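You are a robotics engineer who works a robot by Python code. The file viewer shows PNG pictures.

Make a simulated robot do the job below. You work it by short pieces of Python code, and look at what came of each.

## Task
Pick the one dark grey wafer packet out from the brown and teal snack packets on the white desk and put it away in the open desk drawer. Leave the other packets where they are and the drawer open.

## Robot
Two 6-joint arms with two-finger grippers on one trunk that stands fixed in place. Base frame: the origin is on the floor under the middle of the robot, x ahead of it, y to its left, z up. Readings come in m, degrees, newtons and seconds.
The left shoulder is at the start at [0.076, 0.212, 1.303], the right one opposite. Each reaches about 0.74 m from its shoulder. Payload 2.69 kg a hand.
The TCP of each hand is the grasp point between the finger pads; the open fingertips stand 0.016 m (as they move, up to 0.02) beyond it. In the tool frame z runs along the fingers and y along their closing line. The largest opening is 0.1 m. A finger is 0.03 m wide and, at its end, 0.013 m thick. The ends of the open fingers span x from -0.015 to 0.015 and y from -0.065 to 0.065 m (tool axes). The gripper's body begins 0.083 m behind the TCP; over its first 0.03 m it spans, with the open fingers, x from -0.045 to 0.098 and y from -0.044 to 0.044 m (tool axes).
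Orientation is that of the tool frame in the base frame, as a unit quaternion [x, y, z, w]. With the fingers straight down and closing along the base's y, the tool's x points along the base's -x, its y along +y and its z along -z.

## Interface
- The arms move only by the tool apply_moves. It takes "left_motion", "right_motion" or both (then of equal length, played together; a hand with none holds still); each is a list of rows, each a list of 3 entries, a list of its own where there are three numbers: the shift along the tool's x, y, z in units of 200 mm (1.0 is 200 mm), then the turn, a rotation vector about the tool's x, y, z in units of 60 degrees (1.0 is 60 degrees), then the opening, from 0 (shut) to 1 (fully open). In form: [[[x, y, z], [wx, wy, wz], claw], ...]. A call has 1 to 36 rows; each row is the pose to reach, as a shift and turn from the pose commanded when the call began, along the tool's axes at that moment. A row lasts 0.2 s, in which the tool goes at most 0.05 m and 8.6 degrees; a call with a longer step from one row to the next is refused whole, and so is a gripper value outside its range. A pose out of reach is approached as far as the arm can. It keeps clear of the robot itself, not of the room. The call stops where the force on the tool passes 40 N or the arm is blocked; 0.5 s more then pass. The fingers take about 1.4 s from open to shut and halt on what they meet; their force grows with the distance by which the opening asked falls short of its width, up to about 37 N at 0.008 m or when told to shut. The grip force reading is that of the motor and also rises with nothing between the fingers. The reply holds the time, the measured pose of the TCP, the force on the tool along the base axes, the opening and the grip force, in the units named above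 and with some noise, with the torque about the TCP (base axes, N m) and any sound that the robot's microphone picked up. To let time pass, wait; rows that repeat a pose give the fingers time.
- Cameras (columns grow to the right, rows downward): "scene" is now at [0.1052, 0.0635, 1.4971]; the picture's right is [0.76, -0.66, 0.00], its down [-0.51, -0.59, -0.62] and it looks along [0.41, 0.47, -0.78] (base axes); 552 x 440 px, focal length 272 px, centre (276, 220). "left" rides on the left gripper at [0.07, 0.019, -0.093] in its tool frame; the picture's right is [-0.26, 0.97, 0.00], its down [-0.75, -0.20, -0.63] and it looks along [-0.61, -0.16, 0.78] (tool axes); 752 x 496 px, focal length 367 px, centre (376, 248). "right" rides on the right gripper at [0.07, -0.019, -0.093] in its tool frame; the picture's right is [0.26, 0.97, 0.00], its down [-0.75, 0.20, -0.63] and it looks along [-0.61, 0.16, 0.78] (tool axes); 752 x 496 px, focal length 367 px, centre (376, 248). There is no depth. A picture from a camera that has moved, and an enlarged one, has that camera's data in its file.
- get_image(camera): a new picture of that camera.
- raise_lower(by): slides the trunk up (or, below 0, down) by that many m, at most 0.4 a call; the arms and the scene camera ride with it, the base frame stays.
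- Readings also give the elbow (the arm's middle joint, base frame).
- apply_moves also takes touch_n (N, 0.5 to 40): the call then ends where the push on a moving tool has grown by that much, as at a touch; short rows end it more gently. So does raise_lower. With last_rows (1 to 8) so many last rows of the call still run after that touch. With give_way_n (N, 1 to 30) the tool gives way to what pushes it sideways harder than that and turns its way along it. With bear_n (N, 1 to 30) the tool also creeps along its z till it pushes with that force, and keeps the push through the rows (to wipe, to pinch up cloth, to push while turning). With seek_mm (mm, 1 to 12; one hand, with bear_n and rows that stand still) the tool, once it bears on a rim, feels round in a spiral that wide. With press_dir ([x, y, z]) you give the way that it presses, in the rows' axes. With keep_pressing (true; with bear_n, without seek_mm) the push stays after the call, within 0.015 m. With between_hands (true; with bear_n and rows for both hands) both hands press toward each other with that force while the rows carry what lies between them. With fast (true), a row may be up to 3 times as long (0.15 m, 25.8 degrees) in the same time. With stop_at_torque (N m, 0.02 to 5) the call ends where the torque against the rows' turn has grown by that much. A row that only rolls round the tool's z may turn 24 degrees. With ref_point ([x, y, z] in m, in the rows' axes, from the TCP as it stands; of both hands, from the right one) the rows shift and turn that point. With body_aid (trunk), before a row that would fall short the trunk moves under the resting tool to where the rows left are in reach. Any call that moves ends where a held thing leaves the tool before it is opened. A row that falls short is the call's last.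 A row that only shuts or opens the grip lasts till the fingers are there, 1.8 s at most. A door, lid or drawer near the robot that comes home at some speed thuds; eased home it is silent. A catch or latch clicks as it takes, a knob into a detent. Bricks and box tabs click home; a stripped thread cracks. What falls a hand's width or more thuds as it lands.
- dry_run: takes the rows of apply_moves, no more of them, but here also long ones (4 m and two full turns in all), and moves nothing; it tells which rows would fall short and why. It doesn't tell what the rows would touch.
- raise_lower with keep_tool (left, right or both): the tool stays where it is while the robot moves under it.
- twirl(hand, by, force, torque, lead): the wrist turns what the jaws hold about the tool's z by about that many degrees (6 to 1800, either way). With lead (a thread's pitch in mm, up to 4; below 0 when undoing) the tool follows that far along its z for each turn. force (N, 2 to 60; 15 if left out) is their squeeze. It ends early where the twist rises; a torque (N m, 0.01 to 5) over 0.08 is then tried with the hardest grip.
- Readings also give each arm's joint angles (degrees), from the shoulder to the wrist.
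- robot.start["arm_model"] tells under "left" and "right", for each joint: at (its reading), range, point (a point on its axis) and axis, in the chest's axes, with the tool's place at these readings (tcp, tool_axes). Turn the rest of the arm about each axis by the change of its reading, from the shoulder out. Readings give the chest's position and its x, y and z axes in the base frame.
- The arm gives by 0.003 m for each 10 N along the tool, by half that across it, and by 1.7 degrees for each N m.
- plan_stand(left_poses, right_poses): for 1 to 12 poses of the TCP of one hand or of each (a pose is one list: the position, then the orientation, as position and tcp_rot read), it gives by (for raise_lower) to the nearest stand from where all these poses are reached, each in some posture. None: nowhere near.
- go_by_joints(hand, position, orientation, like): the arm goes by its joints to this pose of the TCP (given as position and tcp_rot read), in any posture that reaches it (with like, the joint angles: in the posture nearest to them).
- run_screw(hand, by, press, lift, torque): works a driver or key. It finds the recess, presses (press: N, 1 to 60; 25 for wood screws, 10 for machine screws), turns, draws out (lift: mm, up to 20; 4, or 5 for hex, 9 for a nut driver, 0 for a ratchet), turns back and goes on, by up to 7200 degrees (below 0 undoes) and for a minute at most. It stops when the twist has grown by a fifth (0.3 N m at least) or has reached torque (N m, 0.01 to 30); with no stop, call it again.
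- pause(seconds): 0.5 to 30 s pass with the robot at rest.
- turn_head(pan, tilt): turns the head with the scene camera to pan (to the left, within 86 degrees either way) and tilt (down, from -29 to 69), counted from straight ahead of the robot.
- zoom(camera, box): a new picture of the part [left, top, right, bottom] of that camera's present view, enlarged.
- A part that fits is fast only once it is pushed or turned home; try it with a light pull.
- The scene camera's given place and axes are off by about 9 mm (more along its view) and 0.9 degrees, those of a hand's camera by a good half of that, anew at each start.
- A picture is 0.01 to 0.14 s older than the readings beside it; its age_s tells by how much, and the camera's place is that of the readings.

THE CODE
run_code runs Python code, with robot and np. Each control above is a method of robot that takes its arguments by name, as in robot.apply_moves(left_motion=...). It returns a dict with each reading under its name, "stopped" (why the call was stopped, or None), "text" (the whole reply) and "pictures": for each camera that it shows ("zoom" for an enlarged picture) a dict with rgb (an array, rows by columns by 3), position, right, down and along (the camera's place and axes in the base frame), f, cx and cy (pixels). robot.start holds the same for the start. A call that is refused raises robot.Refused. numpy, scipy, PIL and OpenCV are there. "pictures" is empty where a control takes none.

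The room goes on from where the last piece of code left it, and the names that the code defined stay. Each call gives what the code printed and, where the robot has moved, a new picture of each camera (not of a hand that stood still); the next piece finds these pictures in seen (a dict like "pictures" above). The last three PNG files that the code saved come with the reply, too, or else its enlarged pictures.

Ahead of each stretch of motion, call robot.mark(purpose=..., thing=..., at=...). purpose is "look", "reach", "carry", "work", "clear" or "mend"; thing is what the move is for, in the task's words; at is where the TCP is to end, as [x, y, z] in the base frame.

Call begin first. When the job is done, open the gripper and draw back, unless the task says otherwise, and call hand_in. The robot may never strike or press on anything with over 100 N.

Request:
begin()

```text
The code runs in /workdir/runs/start0.
clock: 0.0
left_position: [0.3471, 0.366, 1.1334]
left_tcp_rot: [-0.001, 1.0, 0.0, 0.0]
left_ft_force: [0.0, 1.1, 0.7]
left_torque: [0.0, 0.0, 0.02]
left_grip_width: 0.0999
left_grip_force: 0.1
left_joint angles: [17.7, 77.9, 0.0, 134.6, 94.3, -109.8, 52.5]
left_elbow: [0.1445, 0.4884, 1.258]
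right_position: [0.5276, 0.0318, 1.2935]
right_tcp_rot: [0.001, 1.0, 0.0, 0.0]
right_ft_force: [1.0, -0.6, 0.1]
right_torque: [-0.01, 0.0, 0.0]
right_grip_width: 0.1001
right_grip_force: 0.1
right_joint angles: [109.8, 3.4, 0.0, 12.0, -156.3, 115.2, -155.5]
right_elbow: [0.3412, -0.1021, 1.4197]
trunk travel left (down, up): [-0.86, 0.08]
chest position: [-0.0, 0.001, 1.3013]
chest axes: [[1.0, 0.0004, -0.0002], [-0.0004, 1.0, -0.0002], [0.0002, 0.0002, 1.0]]
head pan, tilt: [49.0, 51.3]
at 0 s; pictures: scene, right, left
```

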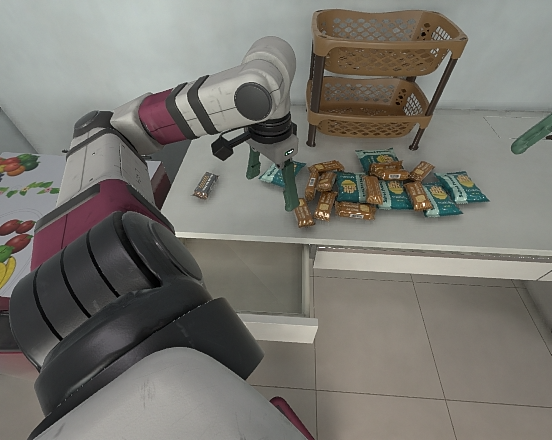

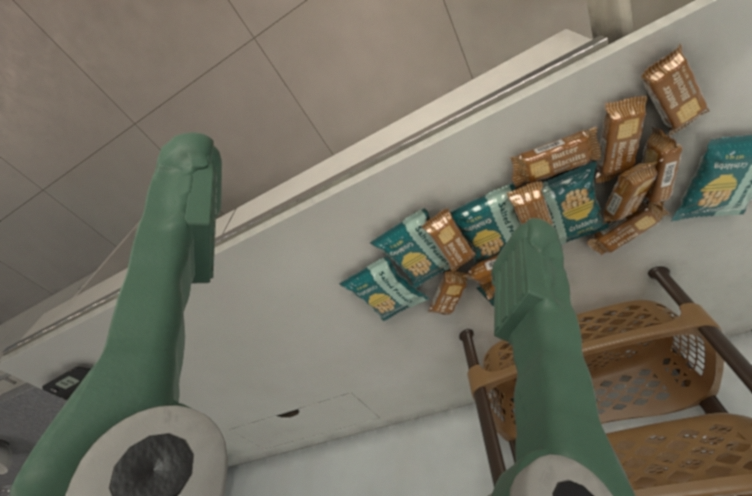

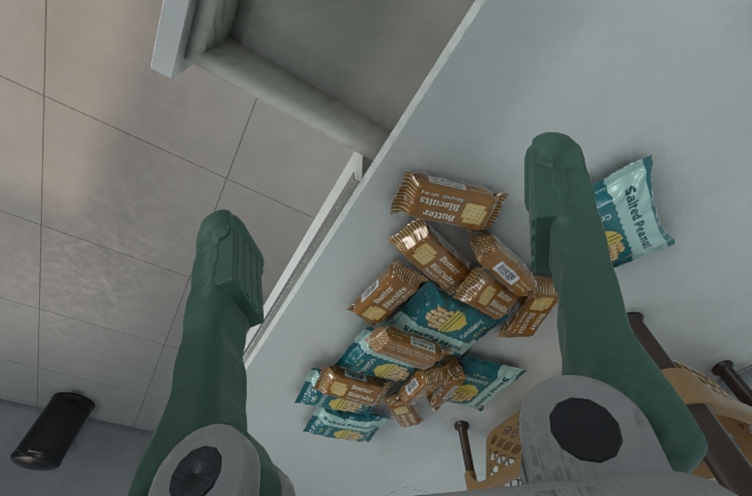

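```python
print(robot.start.keys())
for k,v in robot.start['pictures'].items():
    print(k,{a:b for a,b in v.items() if a!='rgb'})
z1=robot.zoom(camera='scene',box=[170,150,250,214])
z2=robot.zoom(camera='scene',box=[140,200,350,370])
z3=robot.zoom(camera='scene',box=[240,120,500,250])
print(robot.start['arm_model'])
```

```text
dict_keys(['stopped', 'text', 'clock', 'left_position', 'left_tcp_rot', 'left_ft_force', 'left_torque', 'left_grip_width', 'left_grip_force', 'left_joint angles', 'left_elbow', 'right_position', 'right_tcp_rot', 'right_ft_force', 'right_torque', 'right_grip_width', 'right_grip_force', 'right_joint angles', 'right_elbow', 'trunk travel left (down, up)', 'chest position', 'chest axes', 'head pan, tilt', 'pictures', 'arm_model'])
scene {'position': array([0.1052, 0.0635, 1.4971]), 'right': array([ 0.755 , -0.6558,  0.    ]), 'down': array([-0.5119, -0.5893, -0.625 ]), 'along': array([ 0.4099,  0.4719, -0.7806]), 'f': 272.4, 'cx': 276.0, 'cy': 220.0, 'age_s': 0.111}
right {'position': array([0.4555, 0.0132, 1.385 ]), 'right': array([-0.2594,  0.9658,  0.001 ]), 'down': array([0.7508, 0.201 , 0.6291]), 'along': array([ 0.6074,  0.1639, -0.7773]), 'f': 367.3, 'cx': 376.0, 'cy': 248.0, 'age_s': 0.128}
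left {'position': array([0.2762, 0.3834, 1.2259]), 'right': array([ 2.561e-01,  9.666e-01, -6.000e-04]), 'down': array([ 0.7505, -0.1986,  0.6303]), 'along': array([ 0.6092, -0.1619, -0.7764]), 'f': 367.3, 'cx': 376.0, 'cy': 248.0, 'age_s': 0.108}
{'left': {'at': [17.74, 77.87, 0.0, 134.6, 94.3, -109.82, 52.48], 'range': [[-66.0, 170.0], [-23.0, 147.0], [0.0, 0.0], [2.0, 144.0], [-164.0, 164.0], [-115.0, 115.0], [-172.0, 172.0]], 'point': [[0.0698, 0.1478, 0.0001], [0.0756, 0.2117, 0.001], [0.0885, 0.2955, -0.0152], [0.1447, 0.4885, -0.045], [0.2092, 0.4496, -0.0175], [0.3461, 0.3649, 0.0368], [0.3461, 0.3649, -0.0182]], 'axis': [[0.0, -0.9553, -0.2957], [0.9524, -0.0901, 0.2912], [0.0, 0.0, 0.0], [0.2658, -0.2222, -0.9381], [-0.5733, 0.7459, -0.3392], [-0.7928, -0.6095, -0.0003], [-0.0004, -0.0001, 1.0]], 'slides': [False, False, False, False, False, False, False], 'tcp': [0.3462, 0.3649, -0.1682], 'tool_axes': [[-1.0, -0.0005, -0.0004], [-0.0005, 1.0, 0.0001], [0.0004, 0.0001, -1.0]]}, 'right': {'at': [109.76, 3.39, 0.0, 12.03, -156.28, 115.16, -155.5], 'range': [[-66.0, 170.0], [-23.0, 147.0], [0.0, 0.0], [2.0, 144.0], [-164.0, 164.0], [-115.0, 115.0], [-172.0, 172.0]], 'point': [[0.0698, -0.1483, 0.0], [0.0877, -0.205, 0.0243], [0.1665, -0.177, 0.0453], [0.3412, -0.1039, 0.1191], [0.4176, -0.0812, 0.1283], [0.5257, 0.0306, 0.1964], [0.5257, 0.0307, 0.1414]], 'axis': [[0.0, -0.9554, 0.2953], [0.3383, -0.2779, -0.8991], [0.0, 0.0, 0.0], [0.2244, -0.904, 0.3639], [0.8233, 0.3757, 0.4255], [-0.4151, 0.9098, 0.0001], [0.0003, 0.0003, -1.0]], 'slides': [False, False, False, False, False, False, False], 'tcp': [0.5258, 0.0307, -0.0086], 'tool_axes': [[-1.0, -0.0004, -0.0003], [-0.0004, 1.0, 0.0003], [0.0003, 0.0003, -1.0]]}}
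at 0 s; pictures: 002_zoom.png, 003_zoom.png, 004_zoom.png
```

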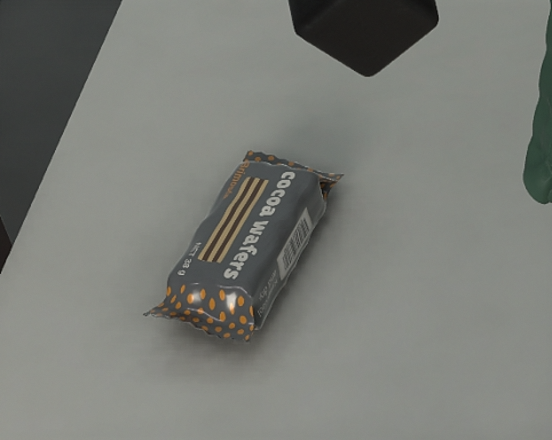

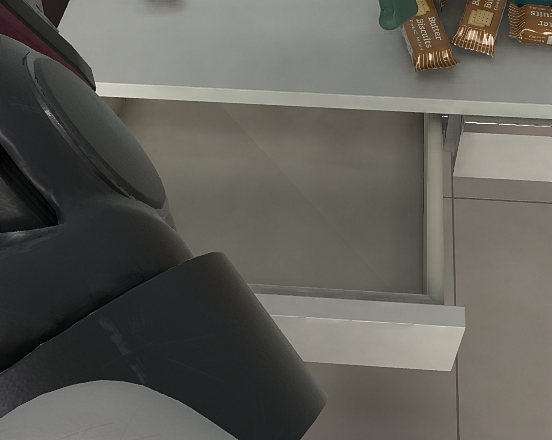

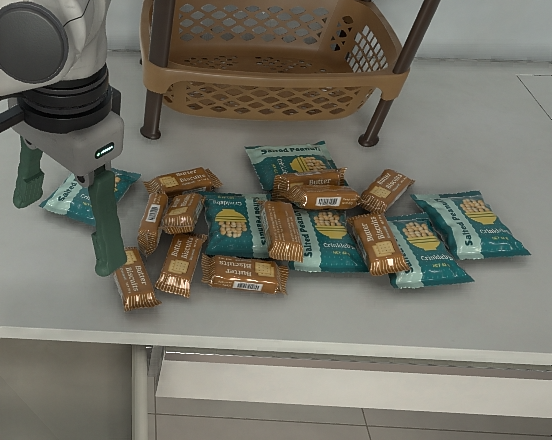

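```python
from PIL import Image
from scipy.spatial.transform import Rotation as R
P=robot.start['pictures']
def ray(p,u,v):
    d=np.array(p['along'])+np.array(p['right'])*(u-p['cx'])/p['f']+np.array(p['down'])*(v-p['cy'])/p['f']
    return np.array(p['position']),d/np.linalg.norm(d)
def tri(*obs):
    A=np.zeros((3,3));b=np.zeros(3);rs=[]
    for p,u,v in obs:
        o,d=ray(p,u,v);M=np.eye(3)-np.outer(d,d);A+=M;b+=M@o;rs.append((o,M))
    x=np.linalg.solve(A,b)
    return x.round(4),[round(float(np.linalg.norm(M@(x-o))),4) for o,M in rs]
def onz(p,u,v,z):
    o,d=ray(p,u,v);return (o+d*(z-o[2])/d[2]).round(4)
def proj(p,x):
    d=np.array(x)-p['position'];a=d@p['along']
    return (p['cx']+p['f']*(d@p['right'])/a, p['cy']+p['f']*(d@p['down'])/a)
S,L,Rr=P['scene'],P['left'],P['right']
Z1,Z2,Z3=[z['pictures']['zoom'] for z in (z1,z2,z3)]
print(tri((Z3,368,140),(Rr,466,334),(L,461,425)))
print(tri((Z3,150,134),(Rr,659,271)))
print(tri((Z3,135,278),(Rr,675,90),(L,447,200)))
print(tri((Z2,465,307),(L,172,77)))
print(tri((Z2,465,326),(L,152,67)))
zl=robot.zoom(camera='left',box=[130,0,500,244])['pictures']['zoom']
zl2=robot.zoom(camera='left',box=[330,150,600,328])['pictures']['zoom']
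zr=robot.zoom(camera='right',box=[480,0,752,200])['pictures']['zoom']
```

```text
(array([1.018 , 0.3601, 0.8901]), [0.0031, 0.004, 0.0044])
(array([0.7522, 0.6154, 0.8965]), [0.0053, 0.0053])
(array([0.4892, 0.399 , 0.9073]), [0.0095, 0.0063, 0.0055])
(array([0.3218, 0.1663, 0.846 ]), [0.004, 0.004])
(array([0.3088, 0.1543, 0.848 ]), [0.0039, 0.0039])
at 0 s; pictures: 005_zoom.png, 006_zoom.png, 007_zoom.png
```

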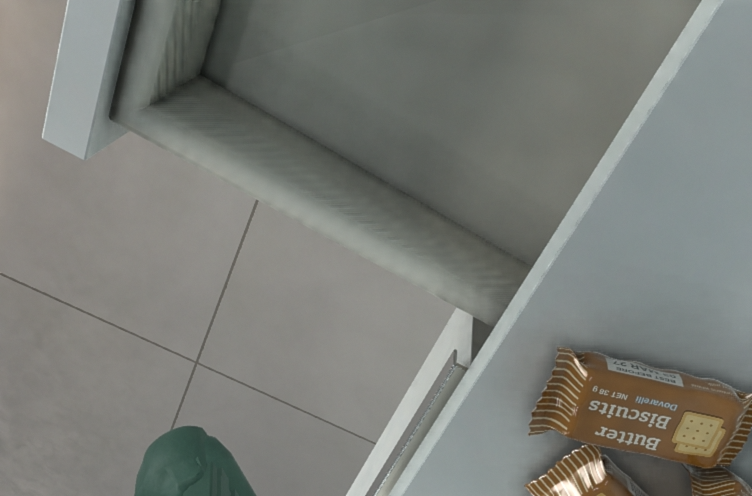

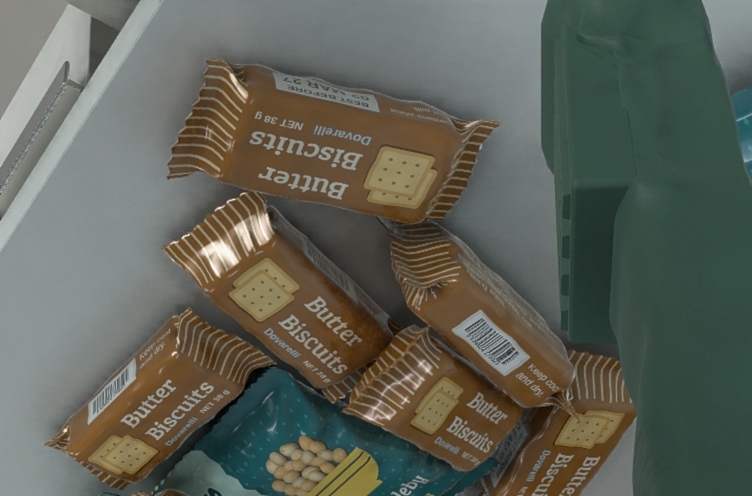

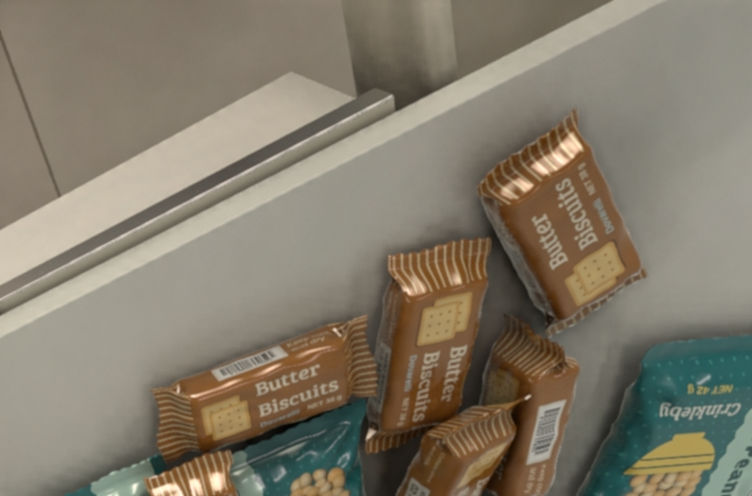

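```python
for a,b in [((167,180),(480,188)),((208,60),(576,108)),((499,123),(646,273)),((440,222),(549,332)),((403,172),(598,268)),((165,246),(389,257)),((263,193),(490,238)),((490,340),(549,427)),((110,388),(249,362))]:
    print(tri((zl2,*a),(zr,*b)))
z4=robot.zoom(camera='scene',box=[280,185,350,241])['pictures']['zoom']
z5=robot.zoom(camera='scene',box=[270,285,350,349])['pictures']['zoom']
for z in (0.88,0.89,0.90,0.91):
    print(z,[onz(Z1,u,v,z) for u,v in [(145,314),(250,342),(344,175),(248,151),(250,235)]])
```

```text
(array([0.4823, 0.3455, 0.9188]), [0.0033, 0.0033])
(array([0.4424, 0.3693, 0.9122]), [0.0029, 0.0029])
(array([0.4961, 0.4651, 0.9074]), [0.0029, 0.0029])
(array([0.5357, 0.4414, 0.9064]), [0.0024, 0.0024])
(array([0.4992, 0.4279, 0.9202]), [0.0028, 0.0028])
(array([0.5238, 0.3352, 0.9023]), [0.0032, 0.0032])
(array([0.5032, 0.3768, 0.907 ]), [0.0014, 0.0014])
(array([0.5738, 0.4512, 0.9377]), [0.0035, 0.0035])
(array([0.5918, 0.2936, 0.9067]), [0.0033, 0.0033])
0.88 [array([0.2924, 0.6844, 0.88  ]), array([0.3191, 0.6382, 0.88  ]), array([0.4127, 0.7033, 0.88  ]), array([0.3868, 0.7488, 0.88  ]), array([0.3559, 0.6973, 0.88  ])]
0.89 [array([0.2894, 0.6743, 0.89  ]), array([0.3157, 0.6289, 0.89  ]), array([0.4077, 0.6929, 0.89  ]), array([0.3822, 0.7377, 0.89  ]), array([0.3519, 0.6871, 0.89  ])]
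0.9 [array([0.2863, 0.6643, 0.9   ]), array([0.3122, 0.6196, 0.9   ]), array([0.4027, 0.6825, 0.9   ]), array([0.3777, 0.7266, 0.9   ]), array([0.3478, 0.6768, 0.9   ])]
0.91 [array([0.2833, 0.6542, 0.91  ]), array([0.3087, 0.6103, 0.91  ]), array([0.3978, 0.6722, 0.91  ]), array([0.3731, 0.7155, 0.91  ]), array([0.3437, 0.6665, 0.91  ])]
at 0 s; pictures: 008_zoom.png, 009_zoom.png
```

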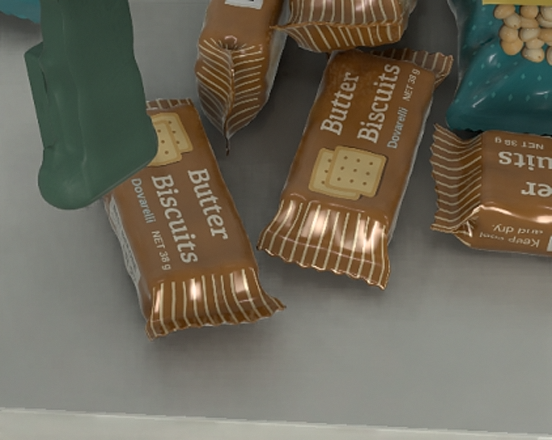

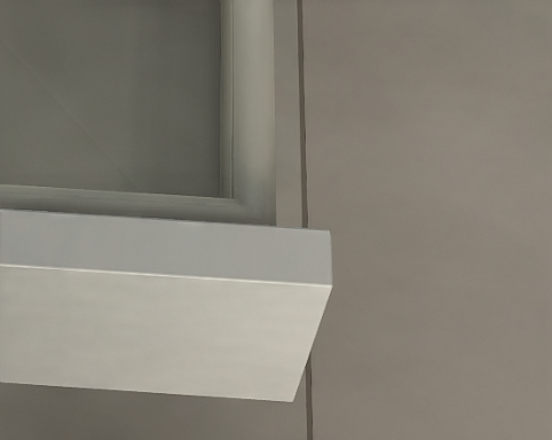

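```python
print('panel', tri((z5,332,286),(zl,42,138)), tri((z5,330,231),(zl,85,159)))
def plane(p,a,b):
    o,d1=ray(p,*a);_,d2=ray(p,*b);n=np.cross(d1,d2);return o,n/np.linalg.norm(n)
def hit(p,uv,pl):
    o,d=ray(p,*uv);return (o+d*((pl[0]-o)@pl[1])/(d@pl[1])).round(4)
pl=plane(Z2,(423,115),(422,290))
print('floor edge',hit(zl,(203,74),pl),hit(zl,(533,266),pl))
pl=plane(Z2,(100,82),(550,103))
print('desk edge',hit(zl,(725,0),pl),hit(zl,(390,494),pl))
for z in (0.89,):
    print('desk edge',onz(Z2,100,82,z),onz(Z2,425,98,z), 'left edge',onz(S,168,200,z),onz(S,192,140,z))
print('drawer front inner',onz(Z2,255,285,0.84),onz(Z2,425,294,0.84))
print('drawer left',onz(Z2,122,100,0.79),onz(Z2,104,100,0.84))
print('visible center',onz(Z2,280,200,0.79))
z6=robot.zoom(camera='scene',box=[160,215,230,271])['pictures']['zoom']
```

```text
panel (array([0.3086, 0.1529, 0.848 ]), [0.0033, 0.0033]) (array([0.3219, 0.1663, 0.8468]), [0.0032, 0.0032])
floor edge [0.3094 0.1924 0.7222] [0.4692 0.3551 0.7311]
desk edge [0.329  0.4608 0.8727] [0.5092 0.2582 0.9003]
desk edge [0.1907 0.5785 0.89  ] [0.4378 0.3364 0.89  ] left edge [0.2276 0.704  0.89  ] [0.4381 0.925  0.89  ]
drawer front inner [0.1932 0.3105 0.84  ] [0.3084 0.1992 0.84  ]
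drawer left [0.2118 0.6213 0.79  ] [0.1889 0.5952 0.84  ]
visible center [0.2763 0.3883 0.79  ]
at 0 s; pictures: 010_zoom.png
```

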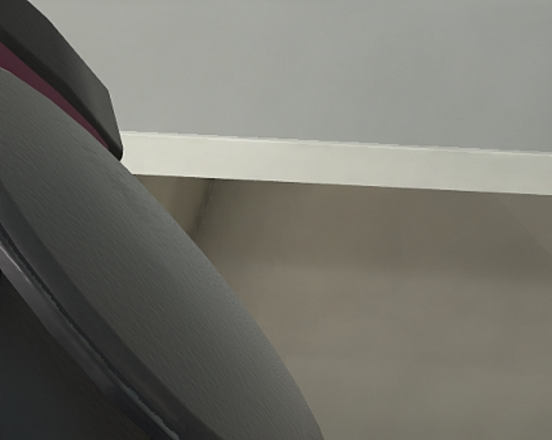

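```python
def Rz(deg): return R.from_euler('z',deg,degrees=True)*R.from_quat([0,1,0,0])
state={'p':np.array(robot.start['left_position']),'R':R.from_quat(robot.start['left_tcp_rot'])}
def rows_from(poses):
    p0,R0=state['p'],state['R']
    return [[(R0.inv().apply(np.array(p)-p0)/0.2).tolist(),((R0.inv()*r).as_rotvec(degrees=True)/60).tolist(),float(c)] for p,r,c in poses]
def ease(n):
    t=np.arange(1,n+1)/n
    return 0.5-0.5*np.cos(np.pi*t)
def line(p1,R1,c0,c1,n,p0=None,R0=None):
    p0=state['p'] if p0 is None else np.array(p0);R0=state['R'] if R0 is None else R0
    rv=(R0.inv()*R1).as_rotvec()
    return [(p0+(np.array(p1)-p0)*s,R0*R.from_rotvec(rv*s),c0+(c1-c0)*s) for s in ease(n)]
def go(poses,**kw):
    r=robot.apply_moves(left_motion=rows_from(poses),**kw)
    if r['stopped'] is None and np.linalg.norm(np.array(r['left_position'])-poses[-1][0])<0.003:
        state['p'],state['R']=np.array(poses[-1][0]),poses[-1][1]
    else:
        state['p'],state['R']=np.array(r['left_position']),R.from_quat(r['left_tcp_rot'])
    print(r['text']);return r
pre=line([0.343,0.668,1.01],Rz(34),1,0.85,12)
print(robot.dry_run(left_motion=rows_from(pre+[([0.345,0.67,0.91],Rz(34),.8),([0.345,0.67,1.0],Rz(34),.8),([0.236,0.398,0.98],Rz(-45),.8),([0.236,0.398,0.745],Rz(-45),.8)]))['text'])
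```

```text
left hand would fall short: row 13, 14 (row 13: the arm is stretched; short by 0.082 m and 0.0 degrees; another posture of the arm reaches the last pose; with body_aid the robot looks for a place from which the rows are in reach)
at 0 s; pictures: scene
```

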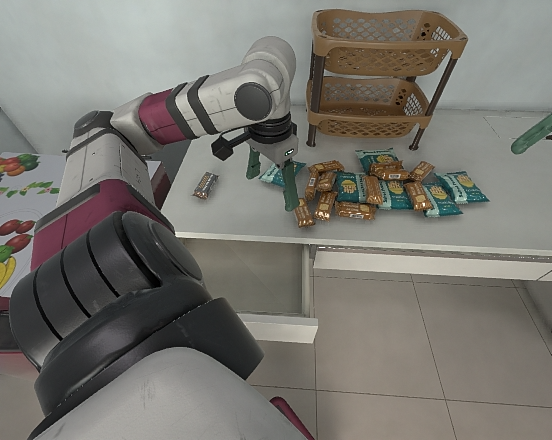

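```python
def Rt(yaw,tilt): return Rz(yaw)*R.from_euler('y',-tilt,degrees=True)
print(Rt(34,18).as_matrix().round(2))
for tilt in (12,18):
    G=Rt(34,tilt)
    pre=line(np.array([0.345,0.67,0.91])-G.apply([0,0,0.10]),G,1,0.85,12)
    print(tilt,robot.dry_run(left_motion=rows_from(pre+[([0.35,0.68,0.905],G,.8),([0.335,0.66,1.0],G,.8),([0.236,0.398,0.98],Rt(-45,tilt),.8),([0.236,0.398,0.85],Rt(-45,tilt),.8),([0.236,0.398,0.735],Rt(-45,tilt),.8)]))['text'])
```

```text
[[-0.79 -0.56  0.26]
 [-0.53  0.83  0.17]
 [-0.31  0.   -0.95]]
12 left hand would fall short: row 13, 15 (row 13: the arm is stretched; short by 0.005 m and 0.0 degrees; another posture of the arm reaches the last pose; with body_aid the robot looks for a place from which the rows are in reach)
18 left hand would fall short: row 5, 6, 7, 8, 9, 10, 11, 15 (row 5: the arm can't take that pose from this posture; short by 0.03 m and 4.0 degrees; another posture of the arm reaches the last pose; with body_aid the robot looks for a place from which the rows are in reach)
at 0 s; pictures: scene
```

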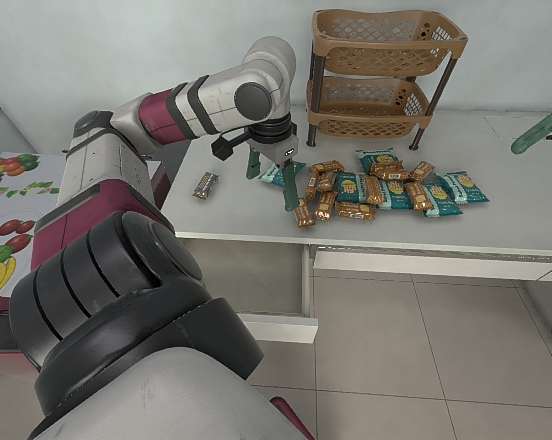

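```python
from scipy.optimize import least_squares
M=robot.start['arm_model']['left']
def fk(q,dz=0,pts=False):
    Rm=np.eye(3);t=np.zeros(3);out=[]
    off=np.array([0,0.001,1.3013+dz])
    for i in range(7):
        p=np.array(M['point'][i]);out.append(Rm@p+t+off)
        if i==2: continue
        ax=np.array(M['axis'][i]);ax/=np.linalg.norm(ax)
        Ri=R.from_rotvec(ax*np.radians(q[i]-M['at'][i])).as_matrix()
        t=t+Rm@(p-Ri@p);Rm=Rm@Ri
    if pts: return np.array(out)
    return Rm@np.array(M['tcp'])+t+off,R.from_matrix(Rm@np.array(M['tool_axes']).T)
idx=[0,1,3,4,5,6]
lo=np.array([M['range'][i][0] for i in idx]);hi=np.array([M['range'][i][1] for i in idx])
def ik(p,r,q0,dz=0):
    def f(x):
        q=np.zeros(7);q[idx]=x;pp,rr=fk(q,dz)
        return np.r_[pp-p,0.2*(r.inv()*rr).as_rotvec()]
    s=least_squares(f,np.clip(np.array(q0)[idx],lo+1e-3,hi-1e-3),bounds=(lo,hi))
    q=np.zeros(7);q[idx]=s.x;return q,np.linalg.norm(s.fun)
def trace(poses,q,dz=0,show=True):
    for i,(p,r,c) in enumerate(poses):
        q,e=ik(np.array(p),r,q,dz)
        if show: print(i+1,np.round(p,3),q.round(0),round(e,4),'elbow',fk(q,dz,True)[3].round(2))
    return q
q0=np.array(robot.start['left_joint angles'])
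for tilt in (15,18):
    G=Rt(34,tilt);D=Rt(-45,tilt)
    g=np.array([0.347,0.675,0.91]);pp=g-G.apply([0,0,0.10])
    path=line(pp,G,1,.85,12)+line(g,G,1,1,3,pp,G)+line(pp,G,1,1,2,g,G)+line([0.236,0.398,0.96],D,1,1,8,pp,G)+line([0.236,0.398,0.74],D,1,1,4,[0.236,0.398,0.96],D)
    trace(path,q0)
```

```text
1 [0.347 0.371 1.131] [  17.   79.    0.  134.   94. -108.   52.] 0.0 elbow [0.14 0.49 1.26]
2 [0.346 0.386 1.125] [  12.   83.    0.  133.   92. -102.   50.] 0.0 elbow [0.12 0.5  1.28]
3 [0.344 0.409 1.115] [  4.  90.   0. 130.  91. -92.  47.] 0.0 elbow [0.1 0.5 1.3]
4 [0.342 0.44  1.102] [ -7.  99.   0. 127.  91. -77.  44.] 0.0 elbow [0.09 0.5  1.35]
5 [0.339 0.475 1.086] [-22. 112.   0. 121.  94. -57.  41.] 0.0009 elbow [0.1  0.48 1.4 ]
6 [0.336 0.513 1.07 ] [-28. 112.   0. 114.  94. -51.  39.] 0.0011 elbow [0.1  0.48 1.4 ]
7 [0.334 0.551 1.054] [-24. 100.   0. 108.  87. -58.  37.] 0.0 elbow [0.07 0.5  1.35]
8 [0.331 0.587 1.038] [-19.  92.   0. 100.  82. -62.  33.] 0.0 elbow [0.06 0.5  1.31]
9 [0.329 0.617 1.025] [-15.  86.   0.  92.  79. -64.  29.] 0.0 elbow [0.06 0.5  1.28]
10 [0.327 0.641 1.015] [-12.  82.   0.  86.  77. -66.  26.] 0.0 elbow [0.07 0.5  1.26]
11 [0.326 0.656 1.009] [ -9.  80.   0.  81.  75. -66.  23.] 0.0 elbow [0.07 0.5  1.25]
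12 [0.326 0.661 1.007] [ -8.  79.   0.  79.  75. -66.  22.] 0.0 elbow [0.07 0.5  1.24]
13 [0.331 0.664 0.982] [ -3.  73.   0.  74.  69. -68.  19.] 0.0 elbow [0.09 0.49 1.21]
14 [0.342 0.671 0.934] [  7.  63.   0.  58.  61. -67.   9.] 0.0 elbow [0.12 0.47 1.17]
15 [0.347 0.675 0.91 ] [ 14.  58.   0.  46.  58. -65.   1.] 0.0 elbow [0.15 0.45 1.16]
16 [0.336 0.668 0.958] [  2.  67.   0.  67.  65. -68.  14.] 0.0 elbow [0.1  0.48 1.19]
17 [0.326 0.661 1.007] [ -8.  79.   0.  79.  75. -66.  22.] 0.0 elbow [0.07 0.5  1.24]
18 [0.322 0.651 1.005] [-12.  80.   0.  83.  77. -64.  22.] 0.0 elbow [0.07 0.5  1.25]
19 [0.312 0.622 1.   ] [-22.  85.   0.  92.  80. -55.  20.] 0.0 elbow [0.05 0.5  1.28]
20 [0.298 0.579 0.992] [-35.  93.   0. 103.  83. -42.  17.] 0.0 elbow [0.04 0.5  1.32]
21 [0.281 0.529 0.983] [-50. 103.   0. 113.  79. -25.  15.] 0.0 elbow [0.06 0.5  1.36]
22 [0.264 0.479 0.974] [-59. 106.   0. 121.  62. -18.  19.] 0.001 elbow [0.06 0.49 1.37]
23 [0.249 0.436 0.967] [-66. 110.   0. 125.  41. -13.  28.] 0.0031 elbow [0.07 0.49 1.38]
24 [0.239 0.408 0.962] [-66. 109.   0. 130.  40. -15.  21.] 0.0094 elbow [0.07 0.49 1.38]
25 [0.236 0.398 0.96 ] [-66. 108.   0. 132.  39. -16.  18.] 0.0121 elbow [0.07 0.49 1.38]
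26 [0.236 0.398 0.928] [-66. 106.   0. 131.  46. -16.  10.] 0.0416 elbow [0.06 0.49 1.37]
27 [0.236 0.398 0.85 ] [-29.  42.   0. 116.  48. -71. -38.] 0.0 elbow [-0.04  0.4   1.11]
28 [0.236 0.398 0.772] [-22.  30.   0.  97.  43. -66. -52.] 0.0 elbow [-0.02  0.36  1.06]
29 [0.236 0.398 0.74 ] [-19.  27.   0.  88.  42. -62. -57.] 0.0 elbow [-0.    0.34  1.05]
1 [0.347 0.371 1.131] [  16.   79.    0.  134.   94. -108.   52.] 0.0 elbow [0.14 0.49 1.26]
2 [0.345 0.386 1.125] [  12.   84.    0.  133.   92. -102.   50.] 0.0 elbow [0.12 0.5  1.28]
3 [0.343 0.409 1.115] [  3.  91.   0. 131.  91. -90.  47.] 0.0 elbow [0.1  0.5  1.31]
4 [0.341 0.439 1.101] [-10. 104.   0. 127.  91. -71.  44.] 0.0 elbow [0.09 0.49 1.37]
5 [0.338 0.474 1.086] [-22. 111.   0. 122.  92. -57.  43.] 0.004 elbow [0.1  0.48 1.4 ]
6 [0.334 0.512 1.069] [-28. 111.   0. 115.  91. -50.  41.] 0.0054 elbow [0.09 0.49 1.39]
7 [0.331 0.55  1.053] [-35. 111.   0. 109.  91. -42.  39.] 0.0018 elbow [0.09 0.49 1.39]
8 [0.328 0.585 1.037] [-27.  97.   0. 103.  83. -53.  37.] 0.0 elbow [0.06 0.5  1.33]
9 [0.325 0.615 1.024] [-22.  90.   0.  96.  79. -56.  33.] 0.0 elbow [0.06 0.5  1.3 ]
10 [0.323 0.638 1.014] [-18.  85.   0.  90.  77. -58.  30.] 0.0 elbow [0.06 0.5  1.27]
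11 [0.322 0.653 1.007] [-16.  82.   0.  86.  76. -59.  27.] 0.0 elbow [0.06 0.5  1.26]
12 [0.321 0.658 1.005] [-15.  81.   0.  84.  75. -59.  27.] 0.0 elbow [0.06 0.5  1.26]
13 [0.328 0.662 0.981] [ -9.  74.   0.  78.  69. -62.  22.] 0.0 elbow [0.07 0.49 1.22]
14 [0.341 0.671 0.934] [  3.  63.   0.  64.  61. -63.  12.] 0.0 elbow [0.11 0.47 1.17]
15 [0.347 0.675 0.91 ] [  9.  59.   0.  53.  58. -61.   5.] 0.0 elbow [0.13 0.46 1.16]
16 [0.334 0.666 0.958] [ -3.  68.   0.  72.  65. -63.  18.] 0.0 elbow [0.09 0.48 1.19]
17 [0.321 0.658 1.005] [-15.  81.   0.  84.  75. -59.  27.] 0.0 elbow [0.06 0.5  1.26]
18 [0.318 0.648 1.003] [-18.  83.   0.  87.  77. -56.  26.] 0.0 elbow [0.05 0.5  1.26]
19 [0.309 0.62  0.999] [-28.  88.   0.  95.  80. -47.  24.] 0.0 elbow [0.04 0.5  1.29]
20 [0.295 0.578 0.991] [-41.  96.   0. 105.  81. -32.  21.] 0.0 elbow [0.04 0.5  1.33]
21 [0.279 0.528 0.983] [-59. 108.   0. 113.  69. -12.  26.] 0.0015 elbow [0.07 0.49 1.37]
22 [0.262 0.478 0.974] [-66. 108.   0. 118.  43.  -7.  36.] 0.0018 elbow [0.07 0.49 1.38]
23 [0.249 0.436 0.967] [-55.  97.   0. 128.  58. -24.   5.] 0.0 elbow [0.03 0.5  1.34]
24 [0.239 0.408 0.962] [-50.  88.   0. 133.  60. -36.  -7.] 0.0 elbow [0.   0.49 1.31]
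25 [0.236 0.398 0.96 ] [-48.  85.   0. 134.  60. -40. -11.] 0.0 elbow [-0.01  0.49  1.3 ]
26 [0.236 0.398 0.928] [-39.  67.   0. 130.  59. -56. -22.] 0.0 elbow [-0.04  0.47  1.21]
27 [0.236 0.398 0.85 ] [-30.  44.   0. 116.  52. -66. -39.] 0.0 elbow [-0.04  0.41  1.12]
28 [0.236 0.398 0.772] [-23.  32.   0.  97.  47. -63. -54.] 0.0 elbow [-0.02  0.36  1.07]
29 [0.236 0.398 0.74 ] [-19.  29.   0.  87.  47. -59. -60.] 0.0 elbow [-0.    0.35  1.06]
at 0 s; pictures: none, as the robot has not moved
```

```python
def reach_path(pp,yaw,tilt,n=13):
    p0=state['p']
    return [(p0+(pp-p0)*s,Rt(yaw*s,tilt*s**2),1-0.15*s) for s in ease(n)]
g=np.array([0.347,0.675,0.908]);pp=np.array([0.331,0.664,1.0])
path=reach_path(pp,34,11)+line(g,Rt(34,15),1,1,4,pp,Rt(34,11))+line([.32,.65,.96],Rt(34,11),1,1,2,g,Rt(34,15))+line([0.236,0.398,0.94],Rt(-45,8),1,1,8,[.32,.65,.96],Rt(34,11))+line([0.236,0.398,0.74],Rt(-45,15),1,1,5,[0.236,0.398,0.94],Rt(-45,8))
trace(path,q0)
print(robot.dry_run(left_motion=rows_from(path))['text'])
```

```text
1 [0.347 0.37  1.131] [  17.   78.    0.  134.   94. -109.   52.] 0.0 elbow [0.14 0.49 1.26]
2 [0.346 0.383 1.126] [  14.   81.    0.  132.   93. -105.   50.] 0.0 elbow [0.13 0.49 1.27]
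3 [0.345 0.403 1.117] [  9.  85.   0. 129.  92. -99.  47.] 0.0 elbow [0.12 0.5  1.28]
4 [0.344 0.43  1.105] [  2.  89.   0. 125.  90. -92.  43.] 0.0 elbow [0.1 0.5 1.3]
5 [0.342 0.462 1.09 ] [ -4.  92.   0. 120.  90. -85.  40.] 0.0 elbow [0.09 0.5  1.31]
6 [0.34  0.497 1.075] [ -8.  92.   0. 113.  88. -81.  36.] 0.0 elbow [0.08 0.5  1.31]
7 [0.338 0.533 1.059] [ -9.  90.   0. 106.  86. -79.  33.] 0.0 elbow [0.08 0.5  1.3 ]
8 [0.336 0.568 1.043] [ -8.  86.   0.  98.  82. -78.  29.] 0.0 elbow [0.08 0.5  1.28]
9 [0.334 0.6   1.029] [ -6.  82.   0.  90.  79. -78.  26.] 0.0 elbow [0.08 0.5  1.26]
10 [0.333 0.627 1.017] [ -4.  78.   0.  83.  76. -77.  22.] 0.0 elbow [0.09 0.5  1.24]
11 [0.332 0.647 1.008] [ -1.  76.   0.  76.  73. -76.  19.] 0.0 elbow [0.09 0.49 1.23]
12 [0.331 0.66  1.002] [  1.  74.   0.  72.  72. -76.  17.] 0.0 elbow [0.1  0.49 1.22]
13 [0.331 0.664 1.   ] [  2.  74.   0.  70.  71. -76.  16.] 0.0 elbow [0.1  0.49 1.22]
14 [0.333 0.666 0.987] [  3.  71.   0.  68.  69. -75.  15.] 0.0 elbow [0.11 0.48 1.21]
15 [0.339 0.67  0.954] [  7.  65.   0.  61.  63. -71.  10.] 0.0 elbow [0.12 0.47 1.19]
16 [0.345 0.673 0.921] [ 12.  60.   0.  51.  59. -67.   4.] 0.0 elbow [0.14 0.46 1.17]
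17 [0.347 0.675 0.908] [ 14.  58.   0.  46.  57. -64.   1.] 0.0 elbow [0.16 0.45 1.16]
18 [0.334 0.663 0.934] [  5.  63.   0.  62.  62. -69.  11.] 0.0 elbow [0.12 0.47 1.18]
19 [0.32 0.65 0.96] [ -3.  70.   0.  73.  68. -71.  18.] 0.0 elbow [0.09 0.48 1.2 ]
20 [0.317 0.64  0.959] [ -6.  71.   0.  77.  69. -70.  18.] 0.0 elbow [0.08 0.48 1.2 ]
21 [0.308 0.613 0.957] [-13.  73.   0.  87.  71. -67.  17.] 0.0 elbow [0.06 0.49 1.22]
22 [0.294 0.572 0.954] [-22.  76.   0.  99.  71. -62.  13.] 0.0 elbow [0.03 0.49 1.23]
23 [0.278 0.524 0.95 ] [-29.  78.   0. 111.  69. -58.   8.] 0.0 elbow [0.02 0.49 1.25]
24 [0.262 0.476 0.946] [-33.  77.   0. 121.  64. -59.   2.] 0.0 elbow [0.   0.49 1.25]
25 [0.248 0.435 0.943] [-34.  72.   0. 128.  59. -65.  -6.] 0.0 elbow [-0.01  0.48  1.23]
26 [0.239 0.408 0.941] [-33.  66.   0. 133.  56. -72. -13.] 0.0 elbow [-0.02  0.47  1.2 ]
27 [0.236 0.398 0.94 ] [-32.  63.   0. 135.  55. -75. -16.] 0.0 elbow [-0.02  0.46  1.19]
28 [0.236 0.398 0.921] [-31.  56.   0. 131.  52. -78. -21.] 0.0 elbow [-0.03  0.45  1.16]
29 [0.236 0.398 0.871] [-28.  43.   0. 122.  45. -78. -33.] 0.0 elbow [-0.03  0.41  1.11]
30 [0.236 0.398 0.809] [-24.  34.   0. 107.  41. -72. -45.] 0.0 elbow [-0.03  0.37  1.08]
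31 [0.236 0.398 0.759] [-21.  29.   0.  94.  41. -65. -54.] 0.0 elbow [-0.01  0.35  1.06]
32 [0.236 0.398 0.74 ] [-19.  27.   0.  88.  42. -62. -57.] 0.0 elbow [-0.    0.34  1.05]
every row is in reach
at 0 s; pictures: scene
```

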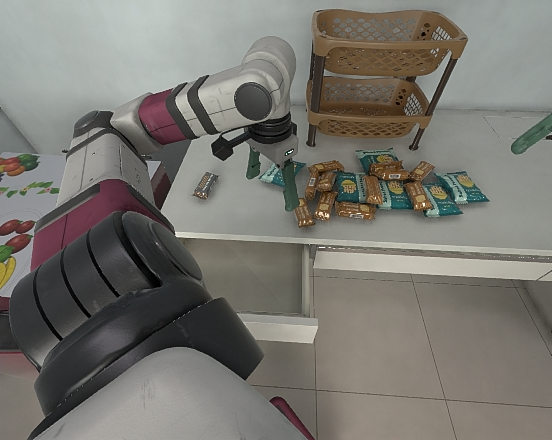

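```python
robot.mark(purpose='reach',thing='dark grey wafer packet',at=[0.347,0.675,0.91])
r=go(reach_path(pp,34,11))
```

```text
clock: 3.0
left_position: [0.3321, 0.6631, 0.9995]
left_tcp_rot: [-0.289, 0.952, 0.029, 0.091]
left_ft_force: [-0.6, 0.5, -0.6]
left_torque: [-0.03, -0.01, -0.03]
left_grip_width: 0.087
left_grip_force: 0.1
left_joint angles: [1.7, 73.6, 0.0, 70.5, 70.8, -75.6, 16.1]
left_elbow: [0.1059, 0.4889, 1.2214]
right_position: [0.5276, 0.0314, 1.2931]
right_tcp_rot: [0.001, 1.0, 0.0, 0.0]
right_ft_force: [-0.5, -0.8, 0.5]
right_torque: [-0.04, 0.04, -0.02]
right_grip_width: 0.1001
right_grip_force: 0.1
right_joint angles: [109.4, 3.4, 0.0, 12.7, -156.3, 115.5, -155.4]
right_elbow: [0.3424, -0.1057, 1.4205]
left joints allow a turn about the tool's z of: [180.0, -150.0]
trunk travel left (down, up): [-0.86, 0.08]
chest position: [-0.0, 0.001, 1.3013]
chest axes: [[1.0, 0.0, -0.0001], [0.0, 1.0, -0.0002], [0.0001, 0.0002, 1.0]]
head pan, tilt: [49.0, 51.3]
at 3 s; pictures: scene, left
```

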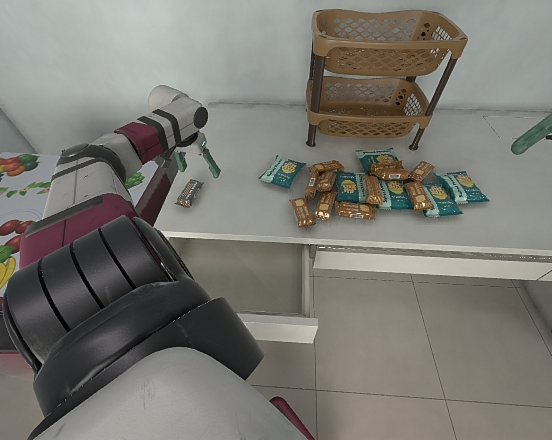

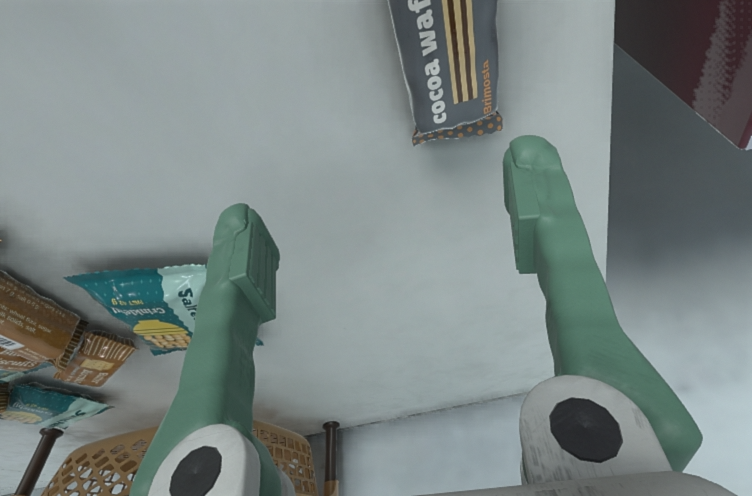

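```python
L1=seen['left']
Z7=robot.zoom(camera='scene',box=[150,160,230,224])['pictures']['zoom']
zl3=robot.zoom(camera='left',box=[330,0,580,165])['pictures']['zoom']
Z8=robot.zoom(camera='scene',box=[140,120,290,240])['pictures']['zoom']
```

```text
at 3 s; pictures: 020_zoom.png, 021_zoom.png, 022_zoom.png
```

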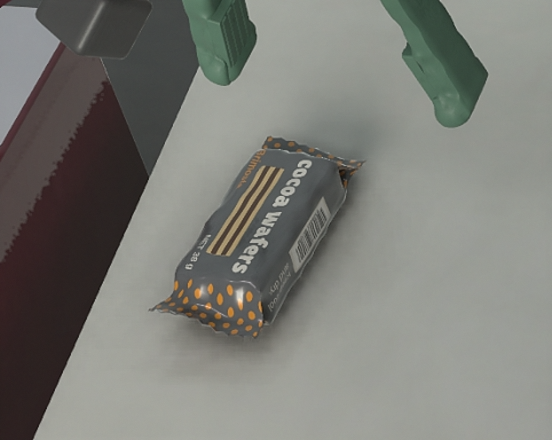

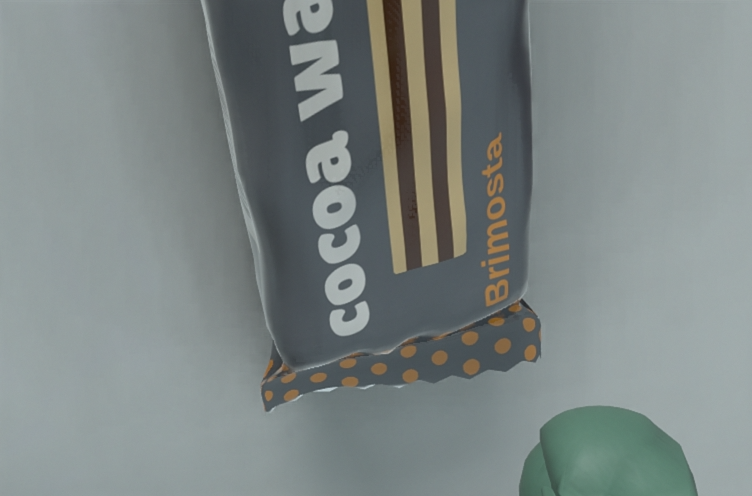

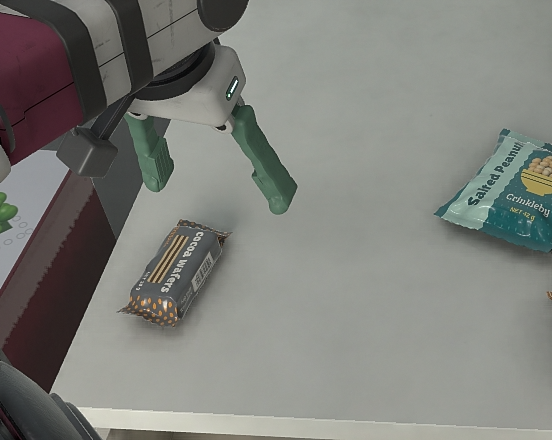

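```python
for a,b in [((365,161),(266,411)),((267,136),(541,360)),((284,169),(396,274)),((262,165),(466,253)),((305,164),(349,320))]:
    print(tri((Z7,*a),(zl3,*b)))
pc=np.array(r['left_position']);Rc=R.from_quat(r['left_tcp_rot'])
for s in (1,-1):
    tip=pc+Rc.apply([0,s*(0.0435+0.0075),0.012])
    print(tip,proj(Z7,tip),proj(L1,tip))
print(tri((Z7,222,76),(L1,531,145)),tri((Z7,453,116),(L1,238,213)))
for z in (0.90,0.91):
    print(z,[onz(Z7,u,v,z) for u,v in [(150,310),(257,338),(365,161),(267,136)]])
    print([onz(zl3,u,v,z) for u,v in [(266,411),(541,360)]])
for z in (0.915,0.925):
    print(z,'sides',[onz(zl3,u,v,z) for u,v in [(203,0),(270,340),(531,0),(527,295)]])
    print('stripe',[onz(zl3,u,v,z) for u,v in [(368,0),(396,274)]],[onz(Z7,u,v,z) for u,v in [(229,256),(284,169)]])
print('desk left edge',[onz(L1,u,v,.89) for u,v in [(615,0),(607,280)]],[onz(Z8,u,v,.89) for u,v in [(50,403),(140,195)]])
pl=plane(Z8,(50,403),(140,195));print(hit(L1,(615,0),pl),hit(L1,(607,280),pl))
```

```text
(array([0.3504, 0.7015, 0.8879]), [0.0034, 0.0034])
(array([0.3257, 0.7498, 0.8846]), [0.0035, 0.0035])
(array([0.3145, 0.7081, 0.8992]), [0.0026, 0.0026])
(array([0.3085, 0.7185, 0.8976]), [0.0024, 0.0024])
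(array([0.3231, 0.7033, 0.901 ]), [0.0029, 0.0029])
[0.3056179  0.70678114 0.98785282] (np.float64(219.7394642361803), np.float64(21.999743709299878)) (np.float64(529.2612214476806), np.float64(188.98234328389856))
[0.3623421  0.62200913 0.9875855 ] (np.float64(446.2293044645177), np.float64(65.00842147458997)) (np.float64(244.7779319862472), np.float64(250.88270411499724))
(array([0.3059, 0.723 , 0.9506]), [0.0028, 0.0028]) (array([0.3586, 0.6157, 0.9695]), [0.0025, 0.0025])
0.9 [array([0.2244, 0.6676, 0.9   ]), array([0.2509, 0.6235, 0.9   ]), array([0.3421, 0.6863, 0.9   ]), array([0.3166, 0.7305, 0.9   ])]
[array([0.3474, 0.6982, 0.9   ]), array([0.323 , 0.7414, 0.9   ])]
0.91 [array([0.2224, 0.6575, 0.91  ]), array([0.2485, 0.6142, 0.91  ]), array([0.3381, 0.6759, 0.91  ]), array([0.3131, 0.7193, 0.91  ])]
[array([0.3419, 0.6943, 0.91  ]), array([0.3189, 0.7351, 0.91  ])]
0.915 sides [array([0.287, 0.66 , 0.915]), array([0.3271, 0.6876, 0.915 ]), array([0.2736, 0.7002, 0.915 ]), array([0.3079, 0.7231, 0.915 ])]
stripe [array([0.2803, 0.6801, 0.915 ]), array([0.3112, 0.7016, 0.915 ])] [array([0.2615, 0.6584, 0.915 ]), array([0.3063, 0.6899, 0.915 ])]
0.925 sides [array([0.2846, 0.6581, 0.925 ]), array([0.3223, 0.684 , 0.925 ]), array([0.2721, 0.6959, 0.925 ]), array([0.3043, 0.7173, 0.925 ])]
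stripe [array([0.2784, 0.677 , 0.925 ]), array([0.3074, 0.6971, 0.925 ])] [array([0.2588, 0.6482, 0.925 ]), array([0.3028, 0.6791, 0.925 ])]
desk left edge [array([0.2615, 0.7585, 0.89  ]), array([0.4399, 0.9344, 0.89  ])] [array([0.1442, 0.627 , 0.89  ]), array([0.3093, 0.7933, 0.89  ])]
[0.2652 0.797  0.8343] [0.4771 0.9939 0.8535]
at 3 s; pictures: none, as the robot has not moved
```

```python
zl4=robot.zoom(camera='left',box=[0,230,360,467])['pictures']['zoom']
Z9=robot.zoom(camera='scene',box=[250,130,350,210])['pictures']['zoom']
zr2=robot.zoom(camera='right',box=[512,120,752,290])['pictures']['zoom']
Image.fromarray(zl4['rgb']).save('a.png')
im=Image.new('RGB',(552+752,496));im.paste(Image.fromarray(Z9['rgb']),(0,0));im.paste(Image.fromarray(zr2['rgb']),(552,0));im.save('b.png')
Image.fromarray(L['rgb']).crop((580,140,700,280)).resize((720,840),Image.BICUBIC).save('c.png')
```

```text
at 3 s; pictures: a.png, b.png, c.png
```

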